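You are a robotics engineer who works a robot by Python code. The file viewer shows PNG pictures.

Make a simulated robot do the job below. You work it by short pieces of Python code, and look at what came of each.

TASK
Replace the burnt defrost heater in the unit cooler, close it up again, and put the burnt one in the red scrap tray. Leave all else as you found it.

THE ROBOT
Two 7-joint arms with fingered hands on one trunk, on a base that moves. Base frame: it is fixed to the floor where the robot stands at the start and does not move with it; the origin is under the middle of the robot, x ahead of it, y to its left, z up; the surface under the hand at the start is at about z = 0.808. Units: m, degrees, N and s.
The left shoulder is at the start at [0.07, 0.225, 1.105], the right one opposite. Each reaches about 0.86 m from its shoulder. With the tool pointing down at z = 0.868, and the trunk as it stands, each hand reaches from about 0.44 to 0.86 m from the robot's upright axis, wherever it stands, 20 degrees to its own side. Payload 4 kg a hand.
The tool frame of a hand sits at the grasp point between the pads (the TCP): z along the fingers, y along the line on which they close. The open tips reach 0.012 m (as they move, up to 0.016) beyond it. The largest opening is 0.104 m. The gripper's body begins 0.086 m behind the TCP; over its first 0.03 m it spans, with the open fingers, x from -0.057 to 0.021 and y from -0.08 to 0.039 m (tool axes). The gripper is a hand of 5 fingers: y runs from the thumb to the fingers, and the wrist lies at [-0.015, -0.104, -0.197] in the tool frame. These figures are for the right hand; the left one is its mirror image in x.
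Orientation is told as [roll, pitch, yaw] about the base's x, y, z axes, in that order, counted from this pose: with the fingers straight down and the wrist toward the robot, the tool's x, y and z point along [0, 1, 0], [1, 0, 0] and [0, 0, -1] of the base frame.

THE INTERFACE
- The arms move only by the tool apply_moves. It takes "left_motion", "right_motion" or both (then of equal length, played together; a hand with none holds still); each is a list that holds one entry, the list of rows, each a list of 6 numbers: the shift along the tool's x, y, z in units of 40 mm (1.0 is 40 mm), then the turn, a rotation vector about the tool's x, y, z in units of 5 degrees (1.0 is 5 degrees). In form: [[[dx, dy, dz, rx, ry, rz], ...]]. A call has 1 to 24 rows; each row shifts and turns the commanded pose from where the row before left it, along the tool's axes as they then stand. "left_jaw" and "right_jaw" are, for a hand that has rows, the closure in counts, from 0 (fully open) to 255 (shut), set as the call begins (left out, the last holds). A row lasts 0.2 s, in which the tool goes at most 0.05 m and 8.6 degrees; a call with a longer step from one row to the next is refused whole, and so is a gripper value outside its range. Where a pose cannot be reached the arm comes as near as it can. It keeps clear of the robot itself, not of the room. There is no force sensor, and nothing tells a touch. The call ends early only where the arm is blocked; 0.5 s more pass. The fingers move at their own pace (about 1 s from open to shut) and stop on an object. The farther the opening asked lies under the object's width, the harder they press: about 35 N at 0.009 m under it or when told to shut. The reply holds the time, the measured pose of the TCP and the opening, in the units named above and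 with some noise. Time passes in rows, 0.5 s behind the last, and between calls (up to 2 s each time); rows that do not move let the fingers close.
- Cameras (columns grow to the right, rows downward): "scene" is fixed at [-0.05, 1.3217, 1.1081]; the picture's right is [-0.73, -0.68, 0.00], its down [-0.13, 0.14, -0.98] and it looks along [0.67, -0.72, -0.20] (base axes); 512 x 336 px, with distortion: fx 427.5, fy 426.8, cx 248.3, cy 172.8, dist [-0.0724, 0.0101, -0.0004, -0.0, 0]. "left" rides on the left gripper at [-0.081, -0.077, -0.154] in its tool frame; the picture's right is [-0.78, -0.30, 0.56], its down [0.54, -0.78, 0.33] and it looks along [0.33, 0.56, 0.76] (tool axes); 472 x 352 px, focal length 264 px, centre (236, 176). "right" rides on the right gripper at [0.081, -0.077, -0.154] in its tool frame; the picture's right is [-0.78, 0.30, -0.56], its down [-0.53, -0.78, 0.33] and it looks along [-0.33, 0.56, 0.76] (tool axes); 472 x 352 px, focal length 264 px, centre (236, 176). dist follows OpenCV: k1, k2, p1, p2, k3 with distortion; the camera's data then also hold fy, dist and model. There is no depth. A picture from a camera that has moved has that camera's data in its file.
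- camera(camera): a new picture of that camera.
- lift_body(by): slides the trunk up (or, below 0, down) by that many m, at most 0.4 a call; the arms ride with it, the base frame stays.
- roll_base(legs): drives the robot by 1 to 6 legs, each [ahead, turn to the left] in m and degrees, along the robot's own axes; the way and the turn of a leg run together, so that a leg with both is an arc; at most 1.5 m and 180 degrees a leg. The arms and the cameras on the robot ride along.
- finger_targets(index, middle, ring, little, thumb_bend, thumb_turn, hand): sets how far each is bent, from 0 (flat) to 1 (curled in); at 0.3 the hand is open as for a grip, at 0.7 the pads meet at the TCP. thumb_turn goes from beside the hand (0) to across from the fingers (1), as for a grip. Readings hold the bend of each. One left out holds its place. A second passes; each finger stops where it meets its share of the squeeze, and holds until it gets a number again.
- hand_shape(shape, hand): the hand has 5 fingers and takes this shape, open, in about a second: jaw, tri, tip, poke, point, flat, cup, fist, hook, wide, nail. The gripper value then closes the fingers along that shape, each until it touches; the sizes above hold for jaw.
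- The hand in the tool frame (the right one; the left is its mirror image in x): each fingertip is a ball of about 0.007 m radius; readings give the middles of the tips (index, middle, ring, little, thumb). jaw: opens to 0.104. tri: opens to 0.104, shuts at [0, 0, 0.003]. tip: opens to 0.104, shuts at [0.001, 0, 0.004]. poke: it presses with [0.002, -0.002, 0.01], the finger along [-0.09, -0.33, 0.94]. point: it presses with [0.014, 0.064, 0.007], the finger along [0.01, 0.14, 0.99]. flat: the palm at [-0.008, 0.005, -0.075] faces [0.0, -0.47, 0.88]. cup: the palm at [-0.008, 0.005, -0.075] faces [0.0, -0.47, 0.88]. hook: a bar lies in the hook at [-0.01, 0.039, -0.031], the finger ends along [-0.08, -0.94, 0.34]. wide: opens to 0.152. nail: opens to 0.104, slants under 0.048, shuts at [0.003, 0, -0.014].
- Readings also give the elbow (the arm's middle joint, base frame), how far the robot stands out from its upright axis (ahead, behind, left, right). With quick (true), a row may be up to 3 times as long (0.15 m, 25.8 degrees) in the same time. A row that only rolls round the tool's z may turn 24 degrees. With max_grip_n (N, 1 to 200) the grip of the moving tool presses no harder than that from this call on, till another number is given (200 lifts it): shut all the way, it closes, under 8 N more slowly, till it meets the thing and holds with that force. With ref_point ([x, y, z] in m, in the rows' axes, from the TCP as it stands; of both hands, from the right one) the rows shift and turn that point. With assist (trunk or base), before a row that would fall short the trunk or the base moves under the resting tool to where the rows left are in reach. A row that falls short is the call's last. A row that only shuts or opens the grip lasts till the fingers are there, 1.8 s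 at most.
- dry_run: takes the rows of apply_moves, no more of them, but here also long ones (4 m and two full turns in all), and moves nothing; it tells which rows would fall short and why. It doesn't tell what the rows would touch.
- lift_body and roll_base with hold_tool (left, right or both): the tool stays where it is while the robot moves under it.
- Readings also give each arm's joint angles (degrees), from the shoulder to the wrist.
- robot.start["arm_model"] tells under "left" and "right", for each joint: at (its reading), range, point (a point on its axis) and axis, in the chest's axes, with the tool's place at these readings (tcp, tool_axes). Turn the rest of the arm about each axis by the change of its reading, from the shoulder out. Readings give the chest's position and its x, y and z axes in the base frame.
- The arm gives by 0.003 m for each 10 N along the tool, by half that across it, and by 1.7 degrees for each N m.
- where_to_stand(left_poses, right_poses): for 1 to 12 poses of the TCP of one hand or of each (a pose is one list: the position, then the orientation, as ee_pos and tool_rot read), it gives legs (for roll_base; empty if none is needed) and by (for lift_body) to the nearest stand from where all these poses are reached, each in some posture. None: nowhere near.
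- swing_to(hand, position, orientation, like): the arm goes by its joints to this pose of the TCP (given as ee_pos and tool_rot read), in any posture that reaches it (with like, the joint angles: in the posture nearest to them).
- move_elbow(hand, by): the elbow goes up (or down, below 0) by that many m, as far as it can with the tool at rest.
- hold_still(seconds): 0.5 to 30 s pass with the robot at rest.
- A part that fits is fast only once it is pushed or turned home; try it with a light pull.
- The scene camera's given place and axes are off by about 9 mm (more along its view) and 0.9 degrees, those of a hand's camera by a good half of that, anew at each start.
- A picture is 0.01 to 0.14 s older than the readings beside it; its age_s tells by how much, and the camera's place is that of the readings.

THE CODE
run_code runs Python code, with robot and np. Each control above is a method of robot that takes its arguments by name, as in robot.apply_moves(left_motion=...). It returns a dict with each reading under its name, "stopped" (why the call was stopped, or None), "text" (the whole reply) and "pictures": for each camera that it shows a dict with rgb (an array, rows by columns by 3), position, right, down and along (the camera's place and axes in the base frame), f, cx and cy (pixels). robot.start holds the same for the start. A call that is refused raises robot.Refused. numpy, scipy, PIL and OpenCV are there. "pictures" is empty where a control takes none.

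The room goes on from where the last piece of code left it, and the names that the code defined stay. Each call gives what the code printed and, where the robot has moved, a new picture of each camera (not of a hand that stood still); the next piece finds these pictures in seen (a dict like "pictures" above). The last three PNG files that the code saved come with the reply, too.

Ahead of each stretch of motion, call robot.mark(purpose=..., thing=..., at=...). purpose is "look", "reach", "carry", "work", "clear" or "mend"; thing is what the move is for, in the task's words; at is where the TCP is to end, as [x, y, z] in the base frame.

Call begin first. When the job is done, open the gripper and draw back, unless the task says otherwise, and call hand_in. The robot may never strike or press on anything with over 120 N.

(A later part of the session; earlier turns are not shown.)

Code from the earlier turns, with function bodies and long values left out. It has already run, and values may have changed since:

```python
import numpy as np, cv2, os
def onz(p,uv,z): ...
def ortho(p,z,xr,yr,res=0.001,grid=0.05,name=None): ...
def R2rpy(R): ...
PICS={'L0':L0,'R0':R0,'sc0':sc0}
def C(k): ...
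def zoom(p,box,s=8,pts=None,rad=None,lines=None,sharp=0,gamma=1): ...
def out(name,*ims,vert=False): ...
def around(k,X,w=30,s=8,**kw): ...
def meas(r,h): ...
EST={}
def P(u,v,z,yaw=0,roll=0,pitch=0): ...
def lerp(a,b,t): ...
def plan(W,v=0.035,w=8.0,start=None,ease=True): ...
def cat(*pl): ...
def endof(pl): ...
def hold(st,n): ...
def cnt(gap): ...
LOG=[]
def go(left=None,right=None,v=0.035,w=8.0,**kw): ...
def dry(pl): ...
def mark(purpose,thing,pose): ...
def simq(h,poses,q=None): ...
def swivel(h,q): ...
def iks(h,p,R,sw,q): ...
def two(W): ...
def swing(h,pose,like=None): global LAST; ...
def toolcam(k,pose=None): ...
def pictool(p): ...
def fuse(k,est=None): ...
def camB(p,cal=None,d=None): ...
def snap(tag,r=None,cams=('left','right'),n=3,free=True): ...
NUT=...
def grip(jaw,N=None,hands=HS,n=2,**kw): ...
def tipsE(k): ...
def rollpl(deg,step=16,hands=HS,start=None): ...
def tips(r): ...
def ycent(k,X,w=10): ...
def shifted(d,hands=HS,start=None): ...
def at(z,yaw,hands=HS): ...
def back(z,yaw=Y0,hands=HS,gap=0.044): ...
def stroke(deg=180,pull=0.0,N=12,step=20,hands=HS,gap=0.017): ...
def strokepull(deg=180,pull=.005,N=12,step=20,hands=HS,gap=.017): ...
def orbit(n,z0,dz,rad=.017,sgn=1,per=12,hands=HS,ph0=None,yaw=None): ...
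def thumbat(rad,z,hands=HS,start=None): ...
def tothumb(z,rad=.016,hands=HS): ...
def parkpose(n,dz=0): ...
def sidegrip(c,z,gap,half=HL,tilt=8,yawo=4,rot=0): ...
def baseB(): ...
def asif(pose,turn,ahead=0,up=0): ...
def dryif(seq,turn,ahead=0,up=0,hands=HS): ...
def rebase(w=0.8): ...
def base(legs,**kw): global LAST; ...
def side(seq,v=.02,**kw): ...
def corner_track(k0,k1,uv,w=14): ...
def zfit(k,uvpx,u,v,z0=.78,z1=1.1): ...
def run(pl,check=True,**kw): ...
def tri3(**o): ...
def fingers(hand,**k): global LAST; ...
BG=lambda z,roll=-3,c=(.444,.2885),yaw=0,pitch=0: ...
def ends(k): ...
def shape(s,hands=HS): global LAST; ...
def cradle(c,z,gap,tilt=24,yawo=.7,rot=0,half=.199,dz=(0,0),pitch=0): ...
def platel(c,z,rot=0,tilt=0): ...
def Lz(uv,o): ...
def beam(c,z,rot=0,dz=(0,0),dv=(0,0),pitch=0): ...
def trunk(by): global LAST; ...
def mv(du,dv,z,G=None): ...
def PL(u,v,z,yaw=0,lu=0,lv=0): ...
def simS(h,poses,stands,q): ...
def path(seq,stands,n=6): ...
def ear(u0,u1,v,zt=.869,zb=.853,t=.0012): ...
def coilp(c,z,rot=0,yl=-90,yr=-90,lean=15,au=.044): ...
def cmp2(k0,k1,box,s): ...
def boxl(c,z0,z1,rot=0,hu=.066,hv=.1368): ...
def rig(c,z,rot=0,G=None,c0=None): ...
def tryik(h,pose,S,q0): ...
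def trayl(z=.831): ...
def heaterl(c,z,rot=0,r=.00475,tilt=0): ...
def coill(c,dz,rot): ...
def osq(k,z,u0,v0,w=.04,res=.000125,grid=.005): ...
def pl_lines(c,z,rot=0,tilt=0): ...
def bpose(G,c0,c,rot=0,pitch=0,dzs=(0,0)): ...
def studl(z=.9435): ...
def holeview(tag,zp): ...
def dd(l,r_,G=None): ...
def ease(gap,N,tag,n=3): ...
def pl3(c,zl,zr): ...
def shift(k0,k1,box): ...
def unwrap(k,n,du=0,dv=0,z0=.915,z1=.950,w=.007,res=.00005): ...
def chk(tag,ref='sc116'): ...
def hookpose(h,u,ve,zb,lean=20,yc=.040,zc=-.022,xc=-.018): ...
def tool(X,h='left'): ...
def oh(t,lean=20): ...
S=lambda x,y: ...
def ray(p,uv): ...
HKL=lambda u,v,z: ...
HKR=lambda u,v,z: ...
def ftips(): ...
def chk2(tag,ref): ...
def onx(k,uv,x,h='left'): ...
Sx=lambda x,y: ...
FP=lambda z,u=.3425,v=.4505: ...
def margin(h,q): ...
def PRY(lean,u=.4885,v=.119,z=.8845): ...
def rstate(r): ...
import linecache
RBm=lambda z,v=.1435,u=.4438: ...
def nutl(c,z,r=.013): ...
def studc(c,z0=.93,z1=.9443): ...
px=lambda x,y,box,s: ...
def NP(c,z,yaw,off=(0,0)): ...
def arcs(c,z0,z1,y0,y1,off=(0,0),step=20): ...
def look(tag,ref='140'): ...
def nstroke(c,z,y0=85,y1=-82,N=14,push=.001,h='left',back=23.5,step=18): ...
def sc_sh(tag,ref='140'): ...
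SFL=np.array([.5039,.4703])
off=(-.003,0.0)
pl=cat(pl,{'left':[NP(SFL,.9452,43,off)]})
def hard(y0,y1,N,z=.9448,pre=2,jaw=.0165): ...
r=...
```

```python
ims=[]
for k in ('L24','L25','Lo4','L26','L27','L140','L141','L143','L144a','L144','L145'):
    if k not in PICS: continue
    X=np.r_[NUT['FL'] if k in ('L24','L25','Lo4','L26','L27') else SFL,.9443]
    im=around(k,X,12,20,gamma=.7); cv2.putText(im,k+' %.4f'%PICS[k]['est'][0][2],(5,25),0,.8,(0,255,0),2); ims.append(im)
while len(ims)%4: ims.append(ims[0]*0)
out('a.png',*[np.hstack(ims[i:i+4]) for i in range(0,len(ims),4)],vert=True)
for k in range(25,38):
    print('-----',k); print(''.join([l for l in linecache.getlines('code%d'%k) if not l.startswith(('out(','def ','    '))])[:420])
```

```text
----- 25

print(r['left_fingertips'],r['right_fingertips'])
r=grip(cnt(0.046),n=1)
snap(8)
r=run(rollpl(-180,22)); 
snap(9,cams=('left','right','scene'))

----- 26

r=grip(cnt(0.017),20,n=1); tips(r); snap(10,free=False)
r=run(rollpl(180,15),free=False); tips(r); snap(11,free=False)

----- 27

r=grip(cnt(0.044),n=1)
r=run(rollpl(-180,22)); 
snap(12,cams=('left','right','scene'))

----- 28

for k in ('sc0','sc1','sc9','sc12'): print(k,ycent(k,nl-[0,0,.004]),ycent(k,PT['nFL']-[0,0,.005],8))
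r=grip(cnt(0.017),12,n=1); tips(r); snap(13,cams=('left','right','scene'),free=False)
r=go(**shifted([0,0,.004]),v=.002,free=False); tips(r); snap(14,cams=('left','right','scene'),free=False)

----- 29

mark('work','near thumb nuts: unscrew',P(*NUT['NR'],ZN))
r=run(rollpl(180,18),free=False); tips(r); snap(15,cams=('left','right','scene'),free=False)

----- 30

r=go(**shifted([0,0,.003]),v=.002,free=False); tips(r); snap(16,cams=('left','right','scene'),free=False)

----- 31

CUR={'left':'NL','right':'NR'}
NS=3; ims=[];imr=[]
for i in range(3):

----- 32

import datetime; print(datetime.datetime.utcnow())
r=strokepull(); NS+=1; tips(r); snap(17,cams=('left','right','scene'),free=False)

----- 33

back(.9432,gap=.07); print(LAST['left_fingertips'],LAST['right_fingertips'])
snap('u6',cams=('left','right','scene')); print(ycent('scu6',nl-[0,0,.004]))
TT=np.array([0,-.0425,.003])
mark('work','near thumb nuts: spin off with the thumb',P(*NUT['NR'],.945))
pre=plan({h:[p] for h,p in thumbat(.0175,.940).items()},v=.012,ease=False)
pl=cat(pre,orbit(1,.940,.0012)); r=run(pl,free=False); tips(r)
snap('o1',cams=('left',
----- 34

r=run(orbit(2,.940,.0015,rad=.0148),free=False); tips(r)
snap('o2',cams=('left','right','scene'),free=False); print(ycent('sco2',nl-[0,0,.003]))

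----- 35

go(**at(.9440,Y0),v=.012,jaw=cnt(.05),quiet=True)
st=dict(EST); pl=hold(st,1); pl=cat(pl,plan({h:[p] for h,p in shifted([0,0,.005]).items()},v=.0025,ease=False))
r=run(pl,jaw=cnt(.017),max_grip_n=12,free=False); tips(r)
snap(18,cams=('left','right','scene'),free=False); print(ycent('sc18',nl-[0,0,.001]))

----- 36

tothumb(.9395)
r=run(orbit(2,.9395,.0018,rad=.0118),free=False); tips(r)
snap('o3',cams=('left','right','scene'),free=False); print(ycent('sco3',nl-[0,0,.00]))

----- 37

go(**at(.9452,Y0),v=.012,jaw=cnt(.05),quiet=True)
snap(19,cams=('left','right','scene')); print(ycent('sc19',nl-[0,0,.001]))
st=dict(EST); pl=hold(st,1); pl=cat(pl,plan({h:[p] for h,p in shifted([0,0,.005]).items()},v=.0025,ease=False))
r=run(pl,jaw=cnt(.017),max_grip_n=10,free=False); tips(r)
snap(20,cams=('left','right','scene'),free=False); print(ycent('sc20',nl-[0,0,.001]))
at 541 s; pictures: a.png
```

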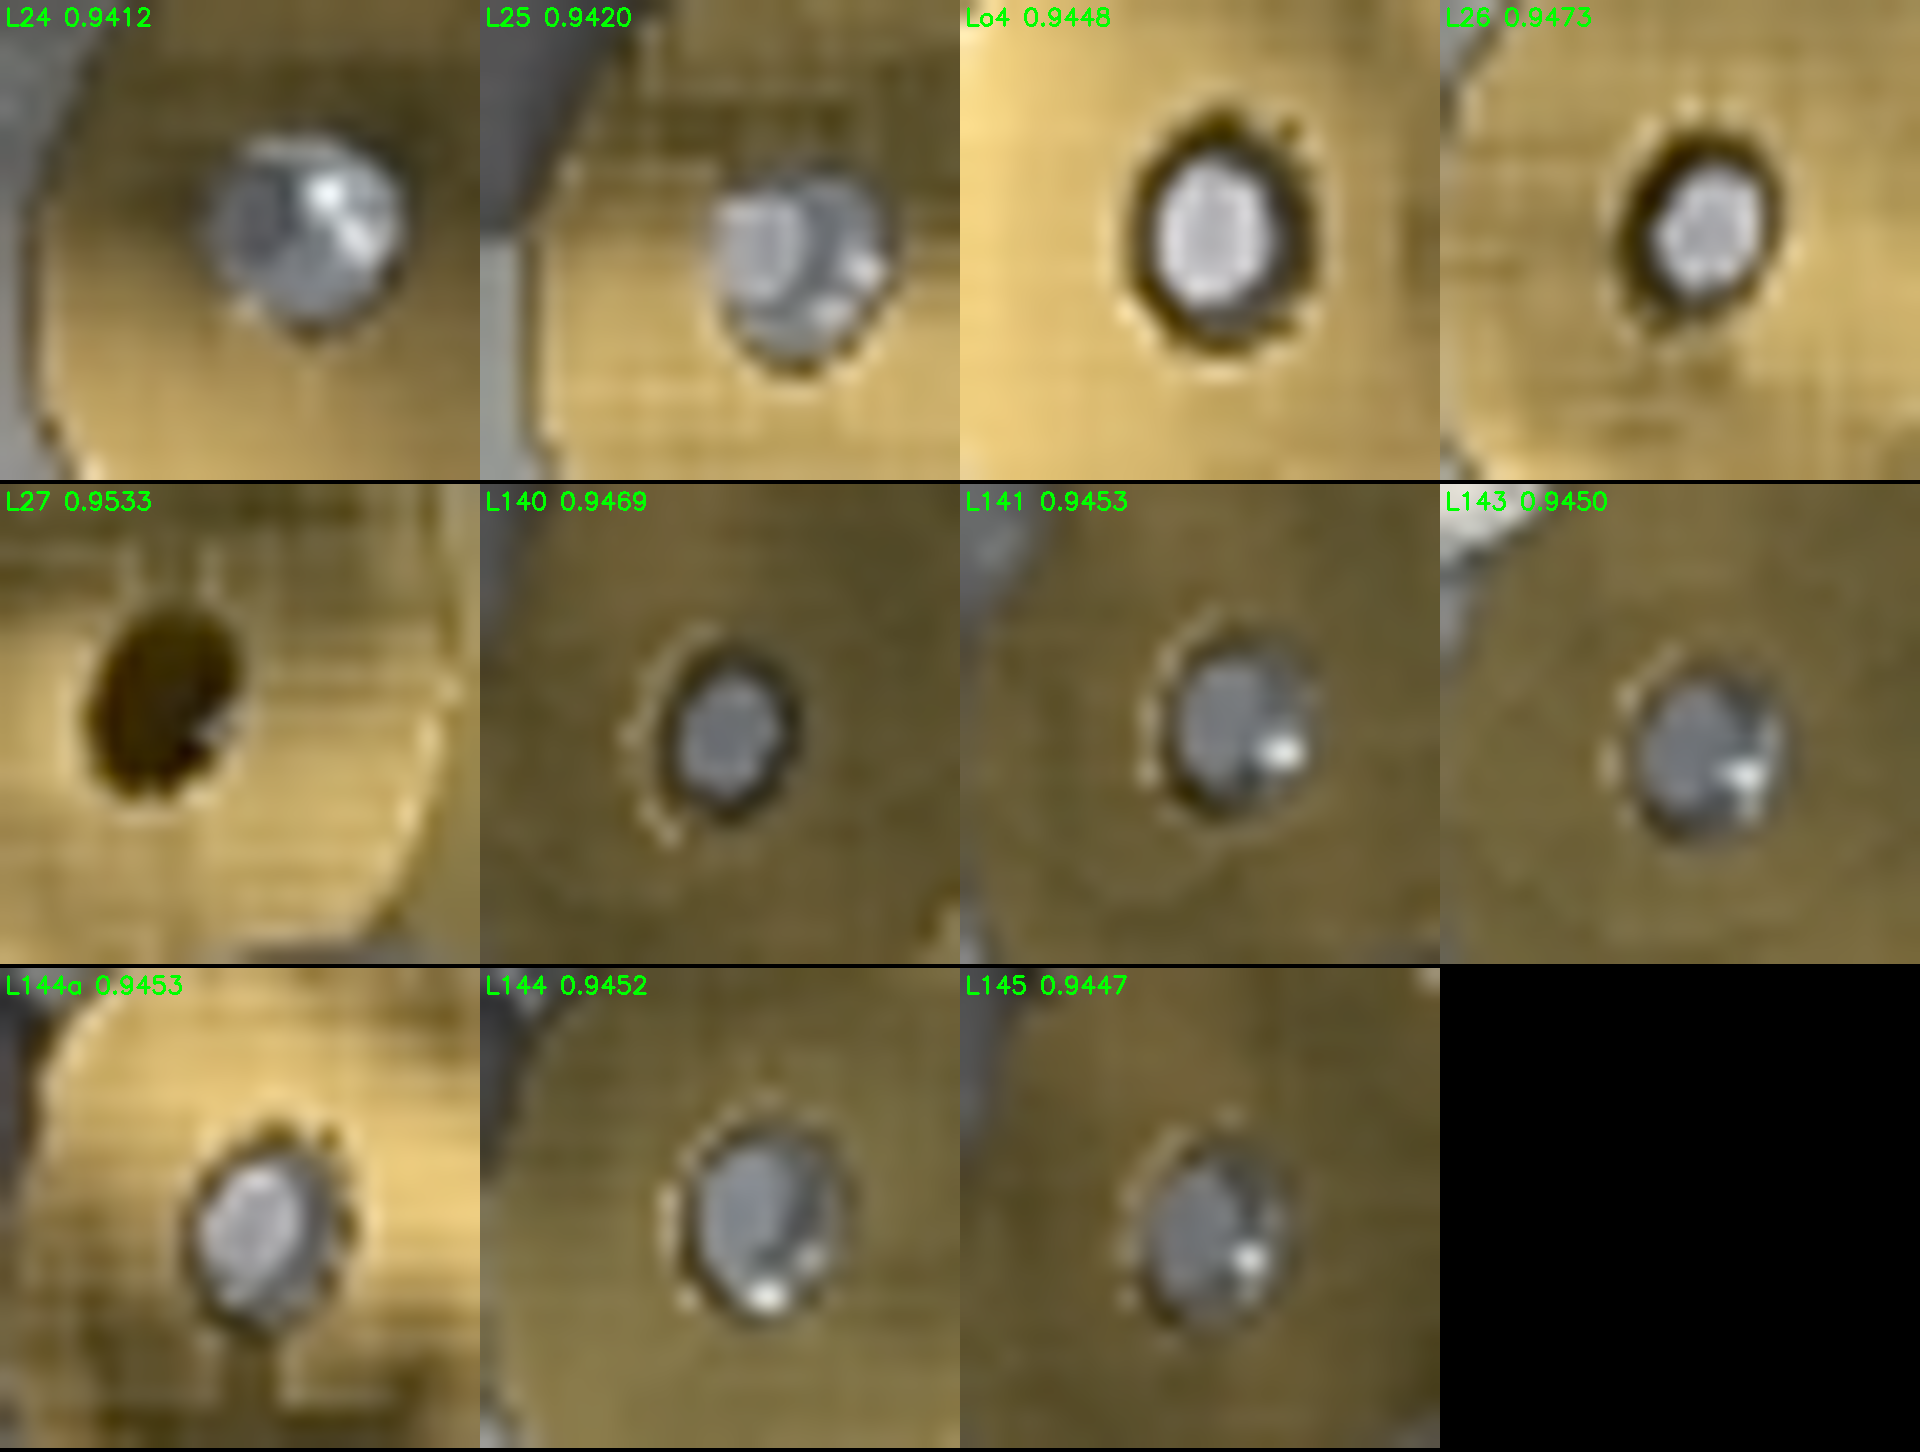

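```python
ims=[]
for k in ('L140','L141','L142','L143','L144a','L144','L145'):
    p=C(k); c=SFL; im=ortho(p,.9436,(c[0]-.019,c[0]+.019),(c[1]-.019,c[1]+.019),res=.00008,grid=0)
    im=np.ascontiguousarray((255*(im/255.)**.7).astype(np.uint8))[:475,:475].copy(); cv2.putText(im,k,(5,25),0,.8,(0,255,0),2); ims.append(im)
while len(ims)%4: ims.append(ims[0]*0)
out('a.png',*[np.hstack(ims[i:i+4]) for i in range(0,len(ims),4)],vert=True)
```

```text
at 541 s; pictures: a.png
```

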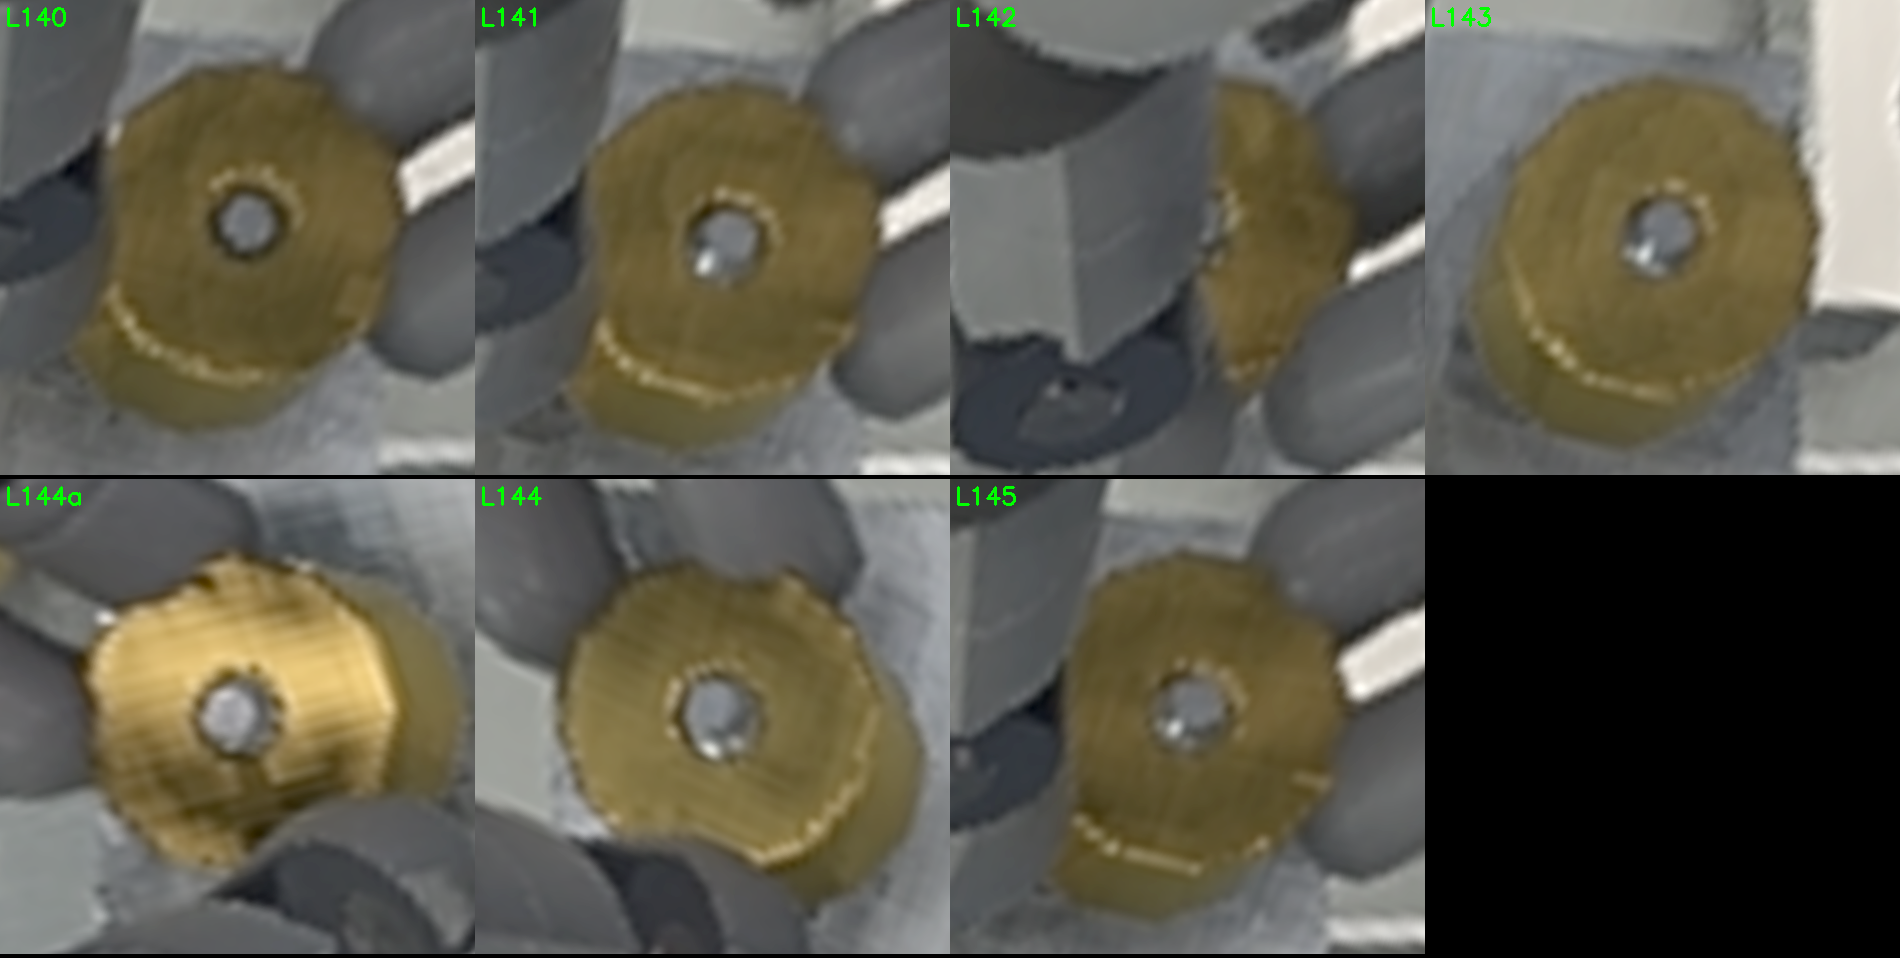

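```python
mark('mend','thumb nut: screw it down on the high corner of the fan bridge',P(*SFL,.946,0))
pl={'left':[NP(SFL,.9462,-82)]}; pl=cat(pl,rollpl(127,23.5,('left',),endof(pl))); pl=cat(pl,{'left':[NP(SFL,.9454,45,off)]})
r=run(pl,check=False,jaw=cnt(.044),quiet=True)
r=run(hold({'left':EST['left']},3),check=False,jaw=cnt(.011),max_grip_n=35,free=False); tips(r); print(r['left_fingertips'])
snap('146a',cams=('left',),n=5,free=False)
r=hard(45,30,35,z=.9454,pre=0,jaw=.011); snap('146b',cams=('left',),n=5,free=False)
def orth(ks,name='a.png',z=.9436):
    ims=[]
    for k in ks:
        p=C(k); c=SFL; im=ortho(p,z,(c[0]-.019,c[0]+.019),(c[1]-.019,c[1]+.019),res=.00006,grid=0)
        im=np.ascontiguousarray((255*(im/255.)**.7).astype(np.uint8))[:630,:630].copy(); cv2.putText(im,k,(5,25),0,.8,(0,255,0),2); ims.append(im)
    out(name,*ims)
orth(('L144a','L146a','L146b'))
```

```text
l [0.5008 0.4701 0.9455] [ 0.3  0.1 45.1] err mm [-1.1 -2.3  0.2] [0.2 0.3 0. ] gap 0.0152 bend [0.61, 0.68, 0.67, 0.67, 0.63]
   l tips mm [[-7.2, 18.0, 4.7], [11.2, 12.4, 2.1], [-1.0, -15.1, 2.8]]
   r tips mm [[3.0, 22.5, 1.8], [-9.2, -2.2, -59.5], [4.4, -25.5, 2.8]]
[[-0.0072, 0.018, 0.0047], [0.0112, 0.0124, 0.0021], [0.028, 0.0122, -0.0003], [0.0428, 0.0145, -0.0122], [-0.001, -0.0151, 0.0028]]
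l [0.5015 0.4727 0.9454] [ 0.2  0.  30.3] err mm [-0.9 -0.2 -0. ] [0.2 0.1 0.3] gap 0.017 bend [0.61, 0.69, 0.67, 0.67, 0.63]
[[-5.0, 18.6, 4.5], [11.4, 11.5, 1.0], [-3.4, -14.5, 2.0]]
at 546 s; pictures: scene, left, a.png
```

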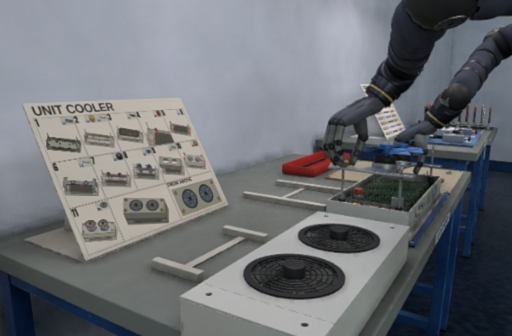

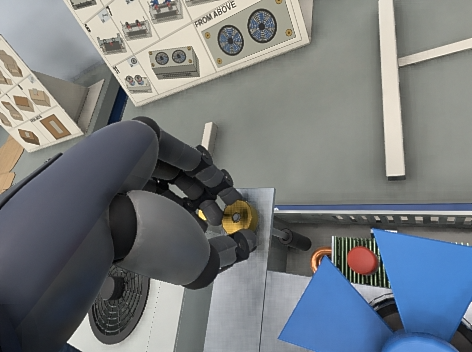

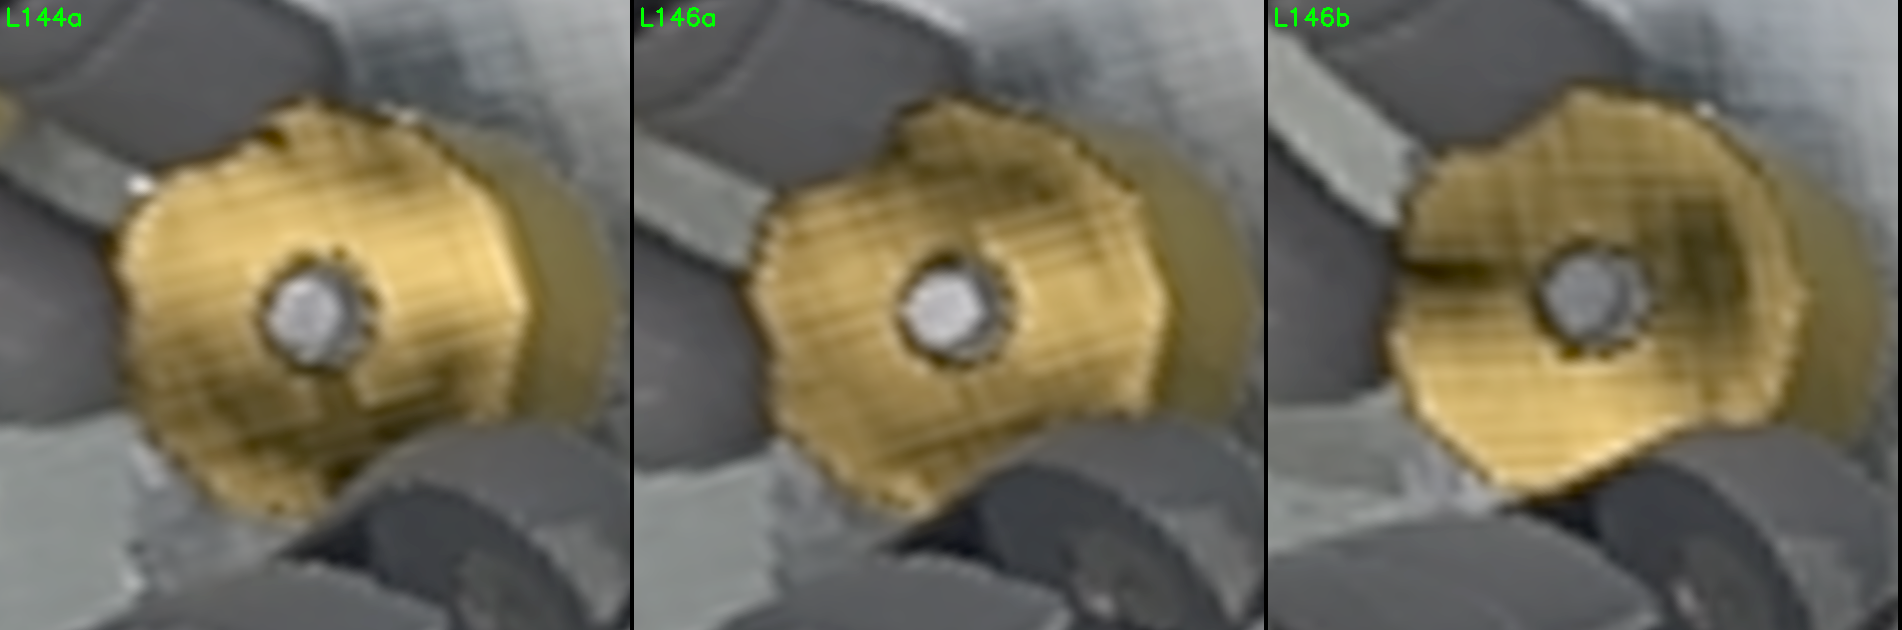

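```python
r=hard(30,15,35,z=.9454,pre=0,jaw=.011); snap('146c',cams=('left',),n=5,free=False)
orth(('L146a','L146b','L146c'))
sc_sh('146')
```

```text
l [0.5008 0.4734 0.9446] [ 0.2 -0.1 15.4] err mm [-2.4  0.3 -0.8] [ 0.2 -0.   0.4] gap 0.017 bend [0.61, 0.68, 0.67, 0.67, 0.63]
[[-5.6, 17.9, 4.2], [10.1, 11.8, 2.6], [-1.6, -15.5, 1.2]]
('FLtip', array([-0.28,  0.04])) ('FLbar', array([-0.45, -0.07])) ('NLbar', array([-0.34,  0.14])) ('NRbar', array([0.19, 0.  ])) ('spacerNR', array([ 0.32, -0.01]))
at 547 s; pictures: scene, left, a.png
```

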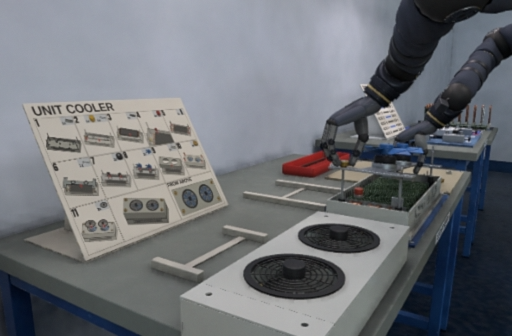

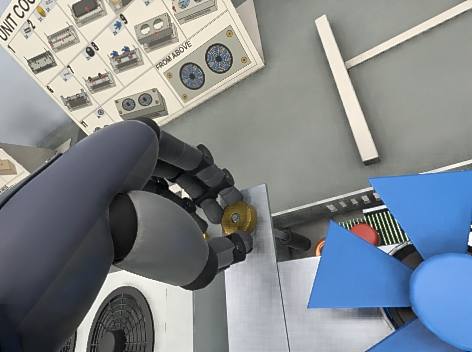

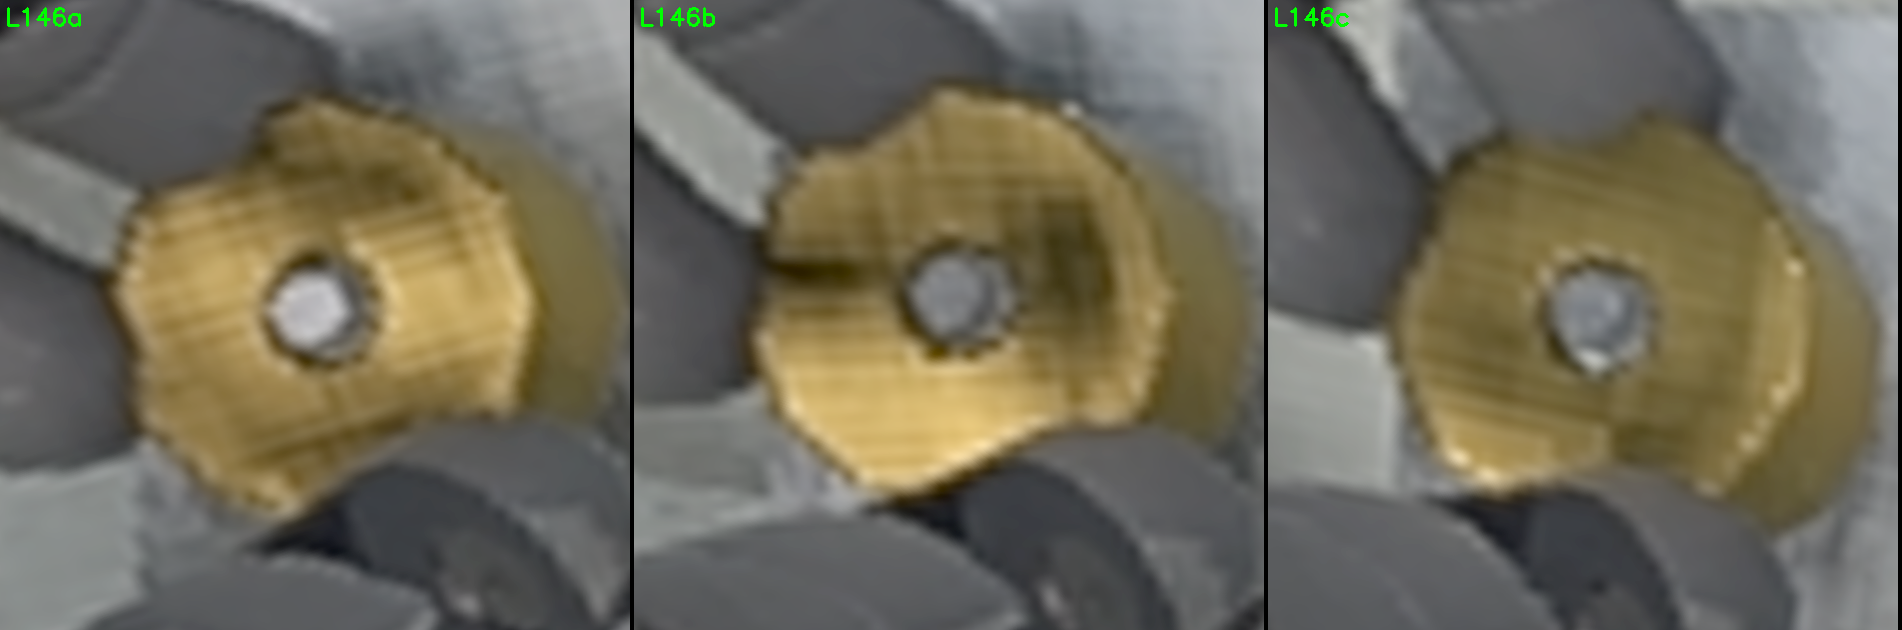

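```python
ks=[]
for y0,y1 in ((15,-15),(-15,-45),(-45,-75)):
    r=hard(y0,y1,35,z=.9454,pre=0,jaw=.011); k='147_%d'%len(ks); snap(k,cams=('left',),n=5,free=False); ks.append('L'+k)
    if r['left_fingertips'][4][0]<-.005: break
orth(ks,'c.png')
look(147)
```

```text
l [0.51   0.4776 0.9465] [  0.5  -0.2 -14.6] err mm [5.3 4.4 1.1] [ 0.4 -0.3  0.4] gap 0.0121 bend [0.68, 0.67, 0.68, 0.68, 0.77]
[[-5.2, 10.4, 3.4], [10.9, 12.7, 2.7], [5.4, 4.9, -5.0]]
l [0.512  0.4726 0.9503] [  0.6  -0.3 -45.1] err mm [6.  0.2 4.9] [ 0.2 -0.6 -0.1] gap 0.0108 bend [0.65, 0.65, 0.7, 0.69, 0.65]
[[-5.6, 12.8, 3.8], [11.7, 14.6, 4.0], [6.4, -3.5, -0.8]]
l [0.5113 0.47   0.9506] [  0.5  -0.2 -74.8] err mm [ 4.5 -1.1  5.2] [-0.1 -0.5  0.2] gap 0.0118 bend [0.64, 0.66, 0.7, 0.69, 0.66]
[[-6.6, 14.3, 3.9], [11.1, 12.9, 4.5], [3.7, -8.7, 0.9]]
('FLtip', array([0.41, 0.15])) ('NLbar', array([0.31, 0.2 ])) ('NRbar', array([0.2 , 0.02])) ('panL', array([0.73, 0.17])) ('spacerNR', array([ 0.38, -0.02]))
at 551 s; pictures: scene, left, c.png, a.png, b.png
```

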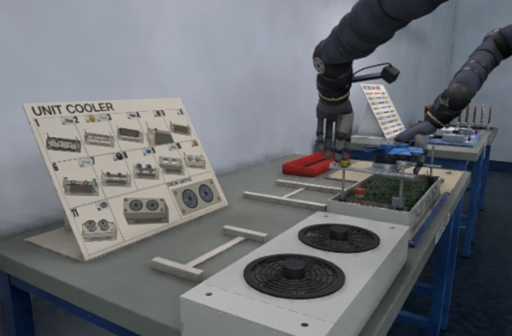

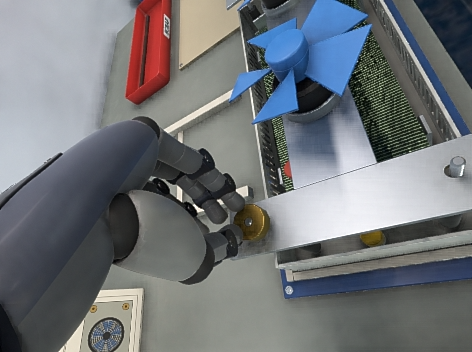

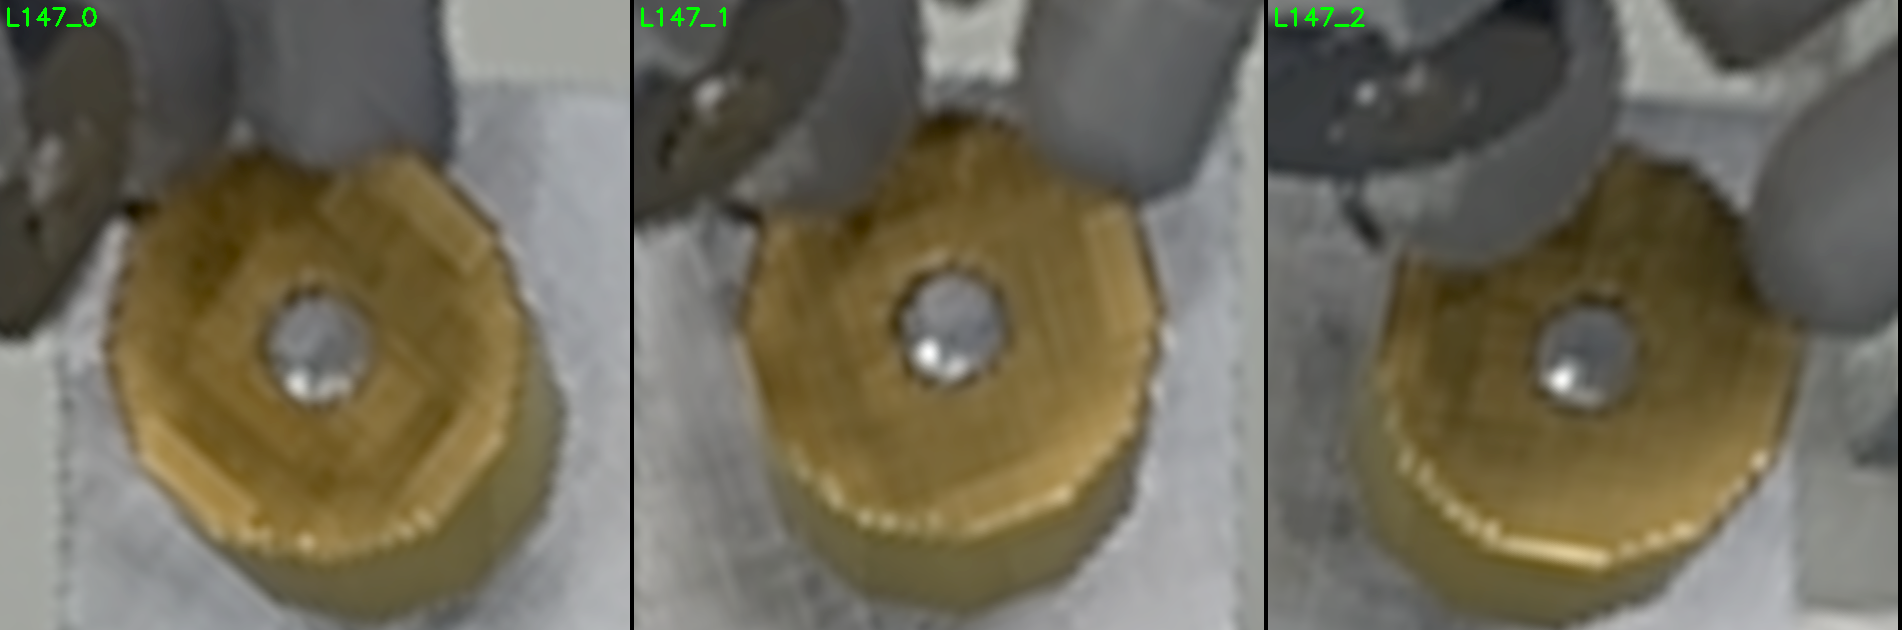

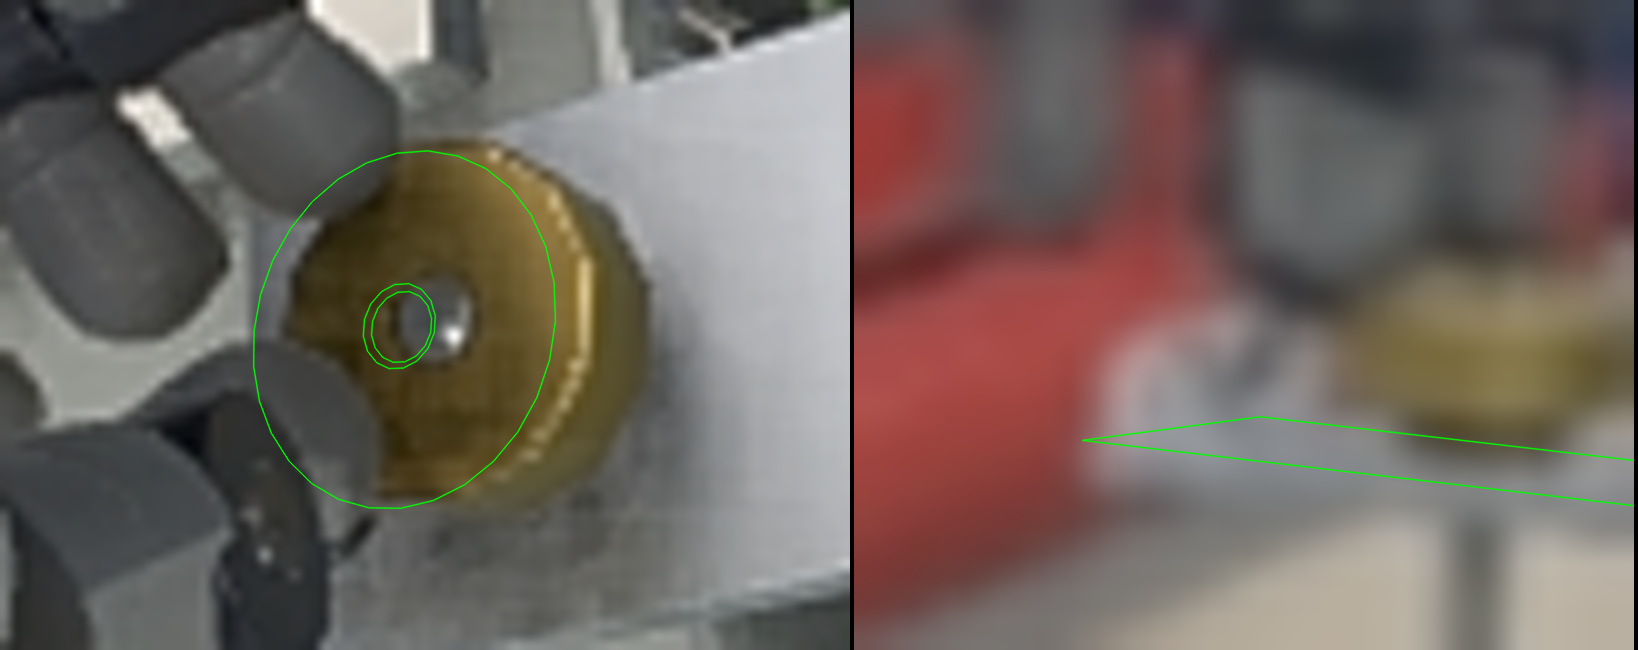

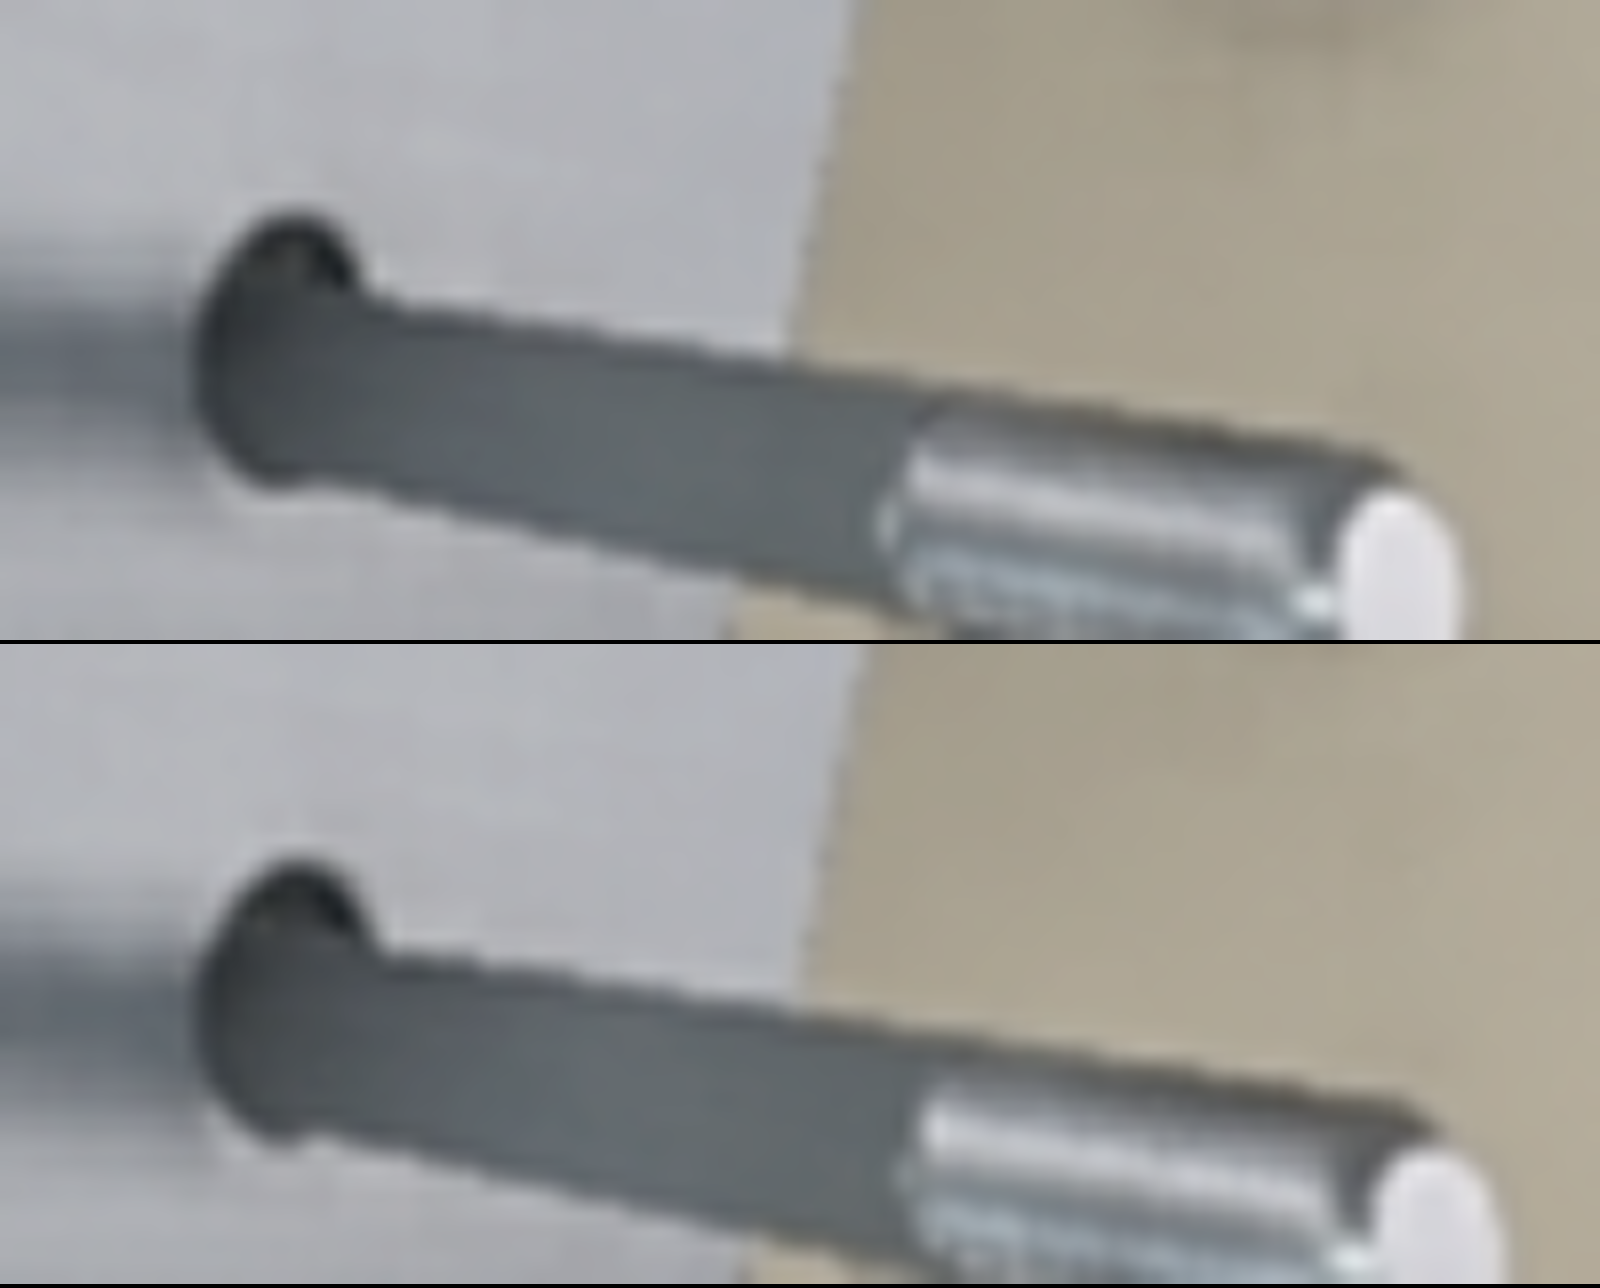

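```python
mark('mend','thumb nut: let go',NP(SFL,.9475,-78))
r=run({'left':[NP(SFL+[.003,0],.952,-76),NP(SFL+[.002,0],.952,-79),NP(SFL,.950,-82),NP(SFL,.9465,-82)]},check=False,jaw=cnt(.046),max_grip_n=20,free=False); tips(r)
look(148)
ims=[]
for k in ('L140','L141','L143','L148'):
    im=around(k,np.r_[SFL,.9443],12,20,gamma=.7); cv2.putText(im,k+' %.4f'%PICS[k]['est'][0][2],(5,25),0,.8,(0,255,0),2); ims.append(im)
out('a.png',*ims)
orth(('L143','L148'),'c.png')
```

```text
l [0.5037 0.4701 0.9455] [ -0.2  -0.1 -82.3] err mm [-0.2 -0.2 -1. ] [-0.1  0.2 -0.3] gap 0.0457 bend [0.52, 0.53, 0.52, 0.52, 0.54]
   l tips mm [[-6.2, 30.1, 4.1], [10.9, 30.2, 3.8], [0.5, -31.6, 3.1]]
   r tips mm [[3.1, 21.3, 2.1], [-9.2, -2.2, -59.5], [4.4, -25.5, 2.8]]
('FLtip', array([ 0.38, -0.07])) ('NLbar', array([0.51, 0.26])) ('NRbar', array([0.16, 0.01])) ('panL', array([0.64, 0.14])) ('spacerNR', array([0.34, 0.08]))
at 552 s; pictures: scene, left, b.png, a.png, c.png
```

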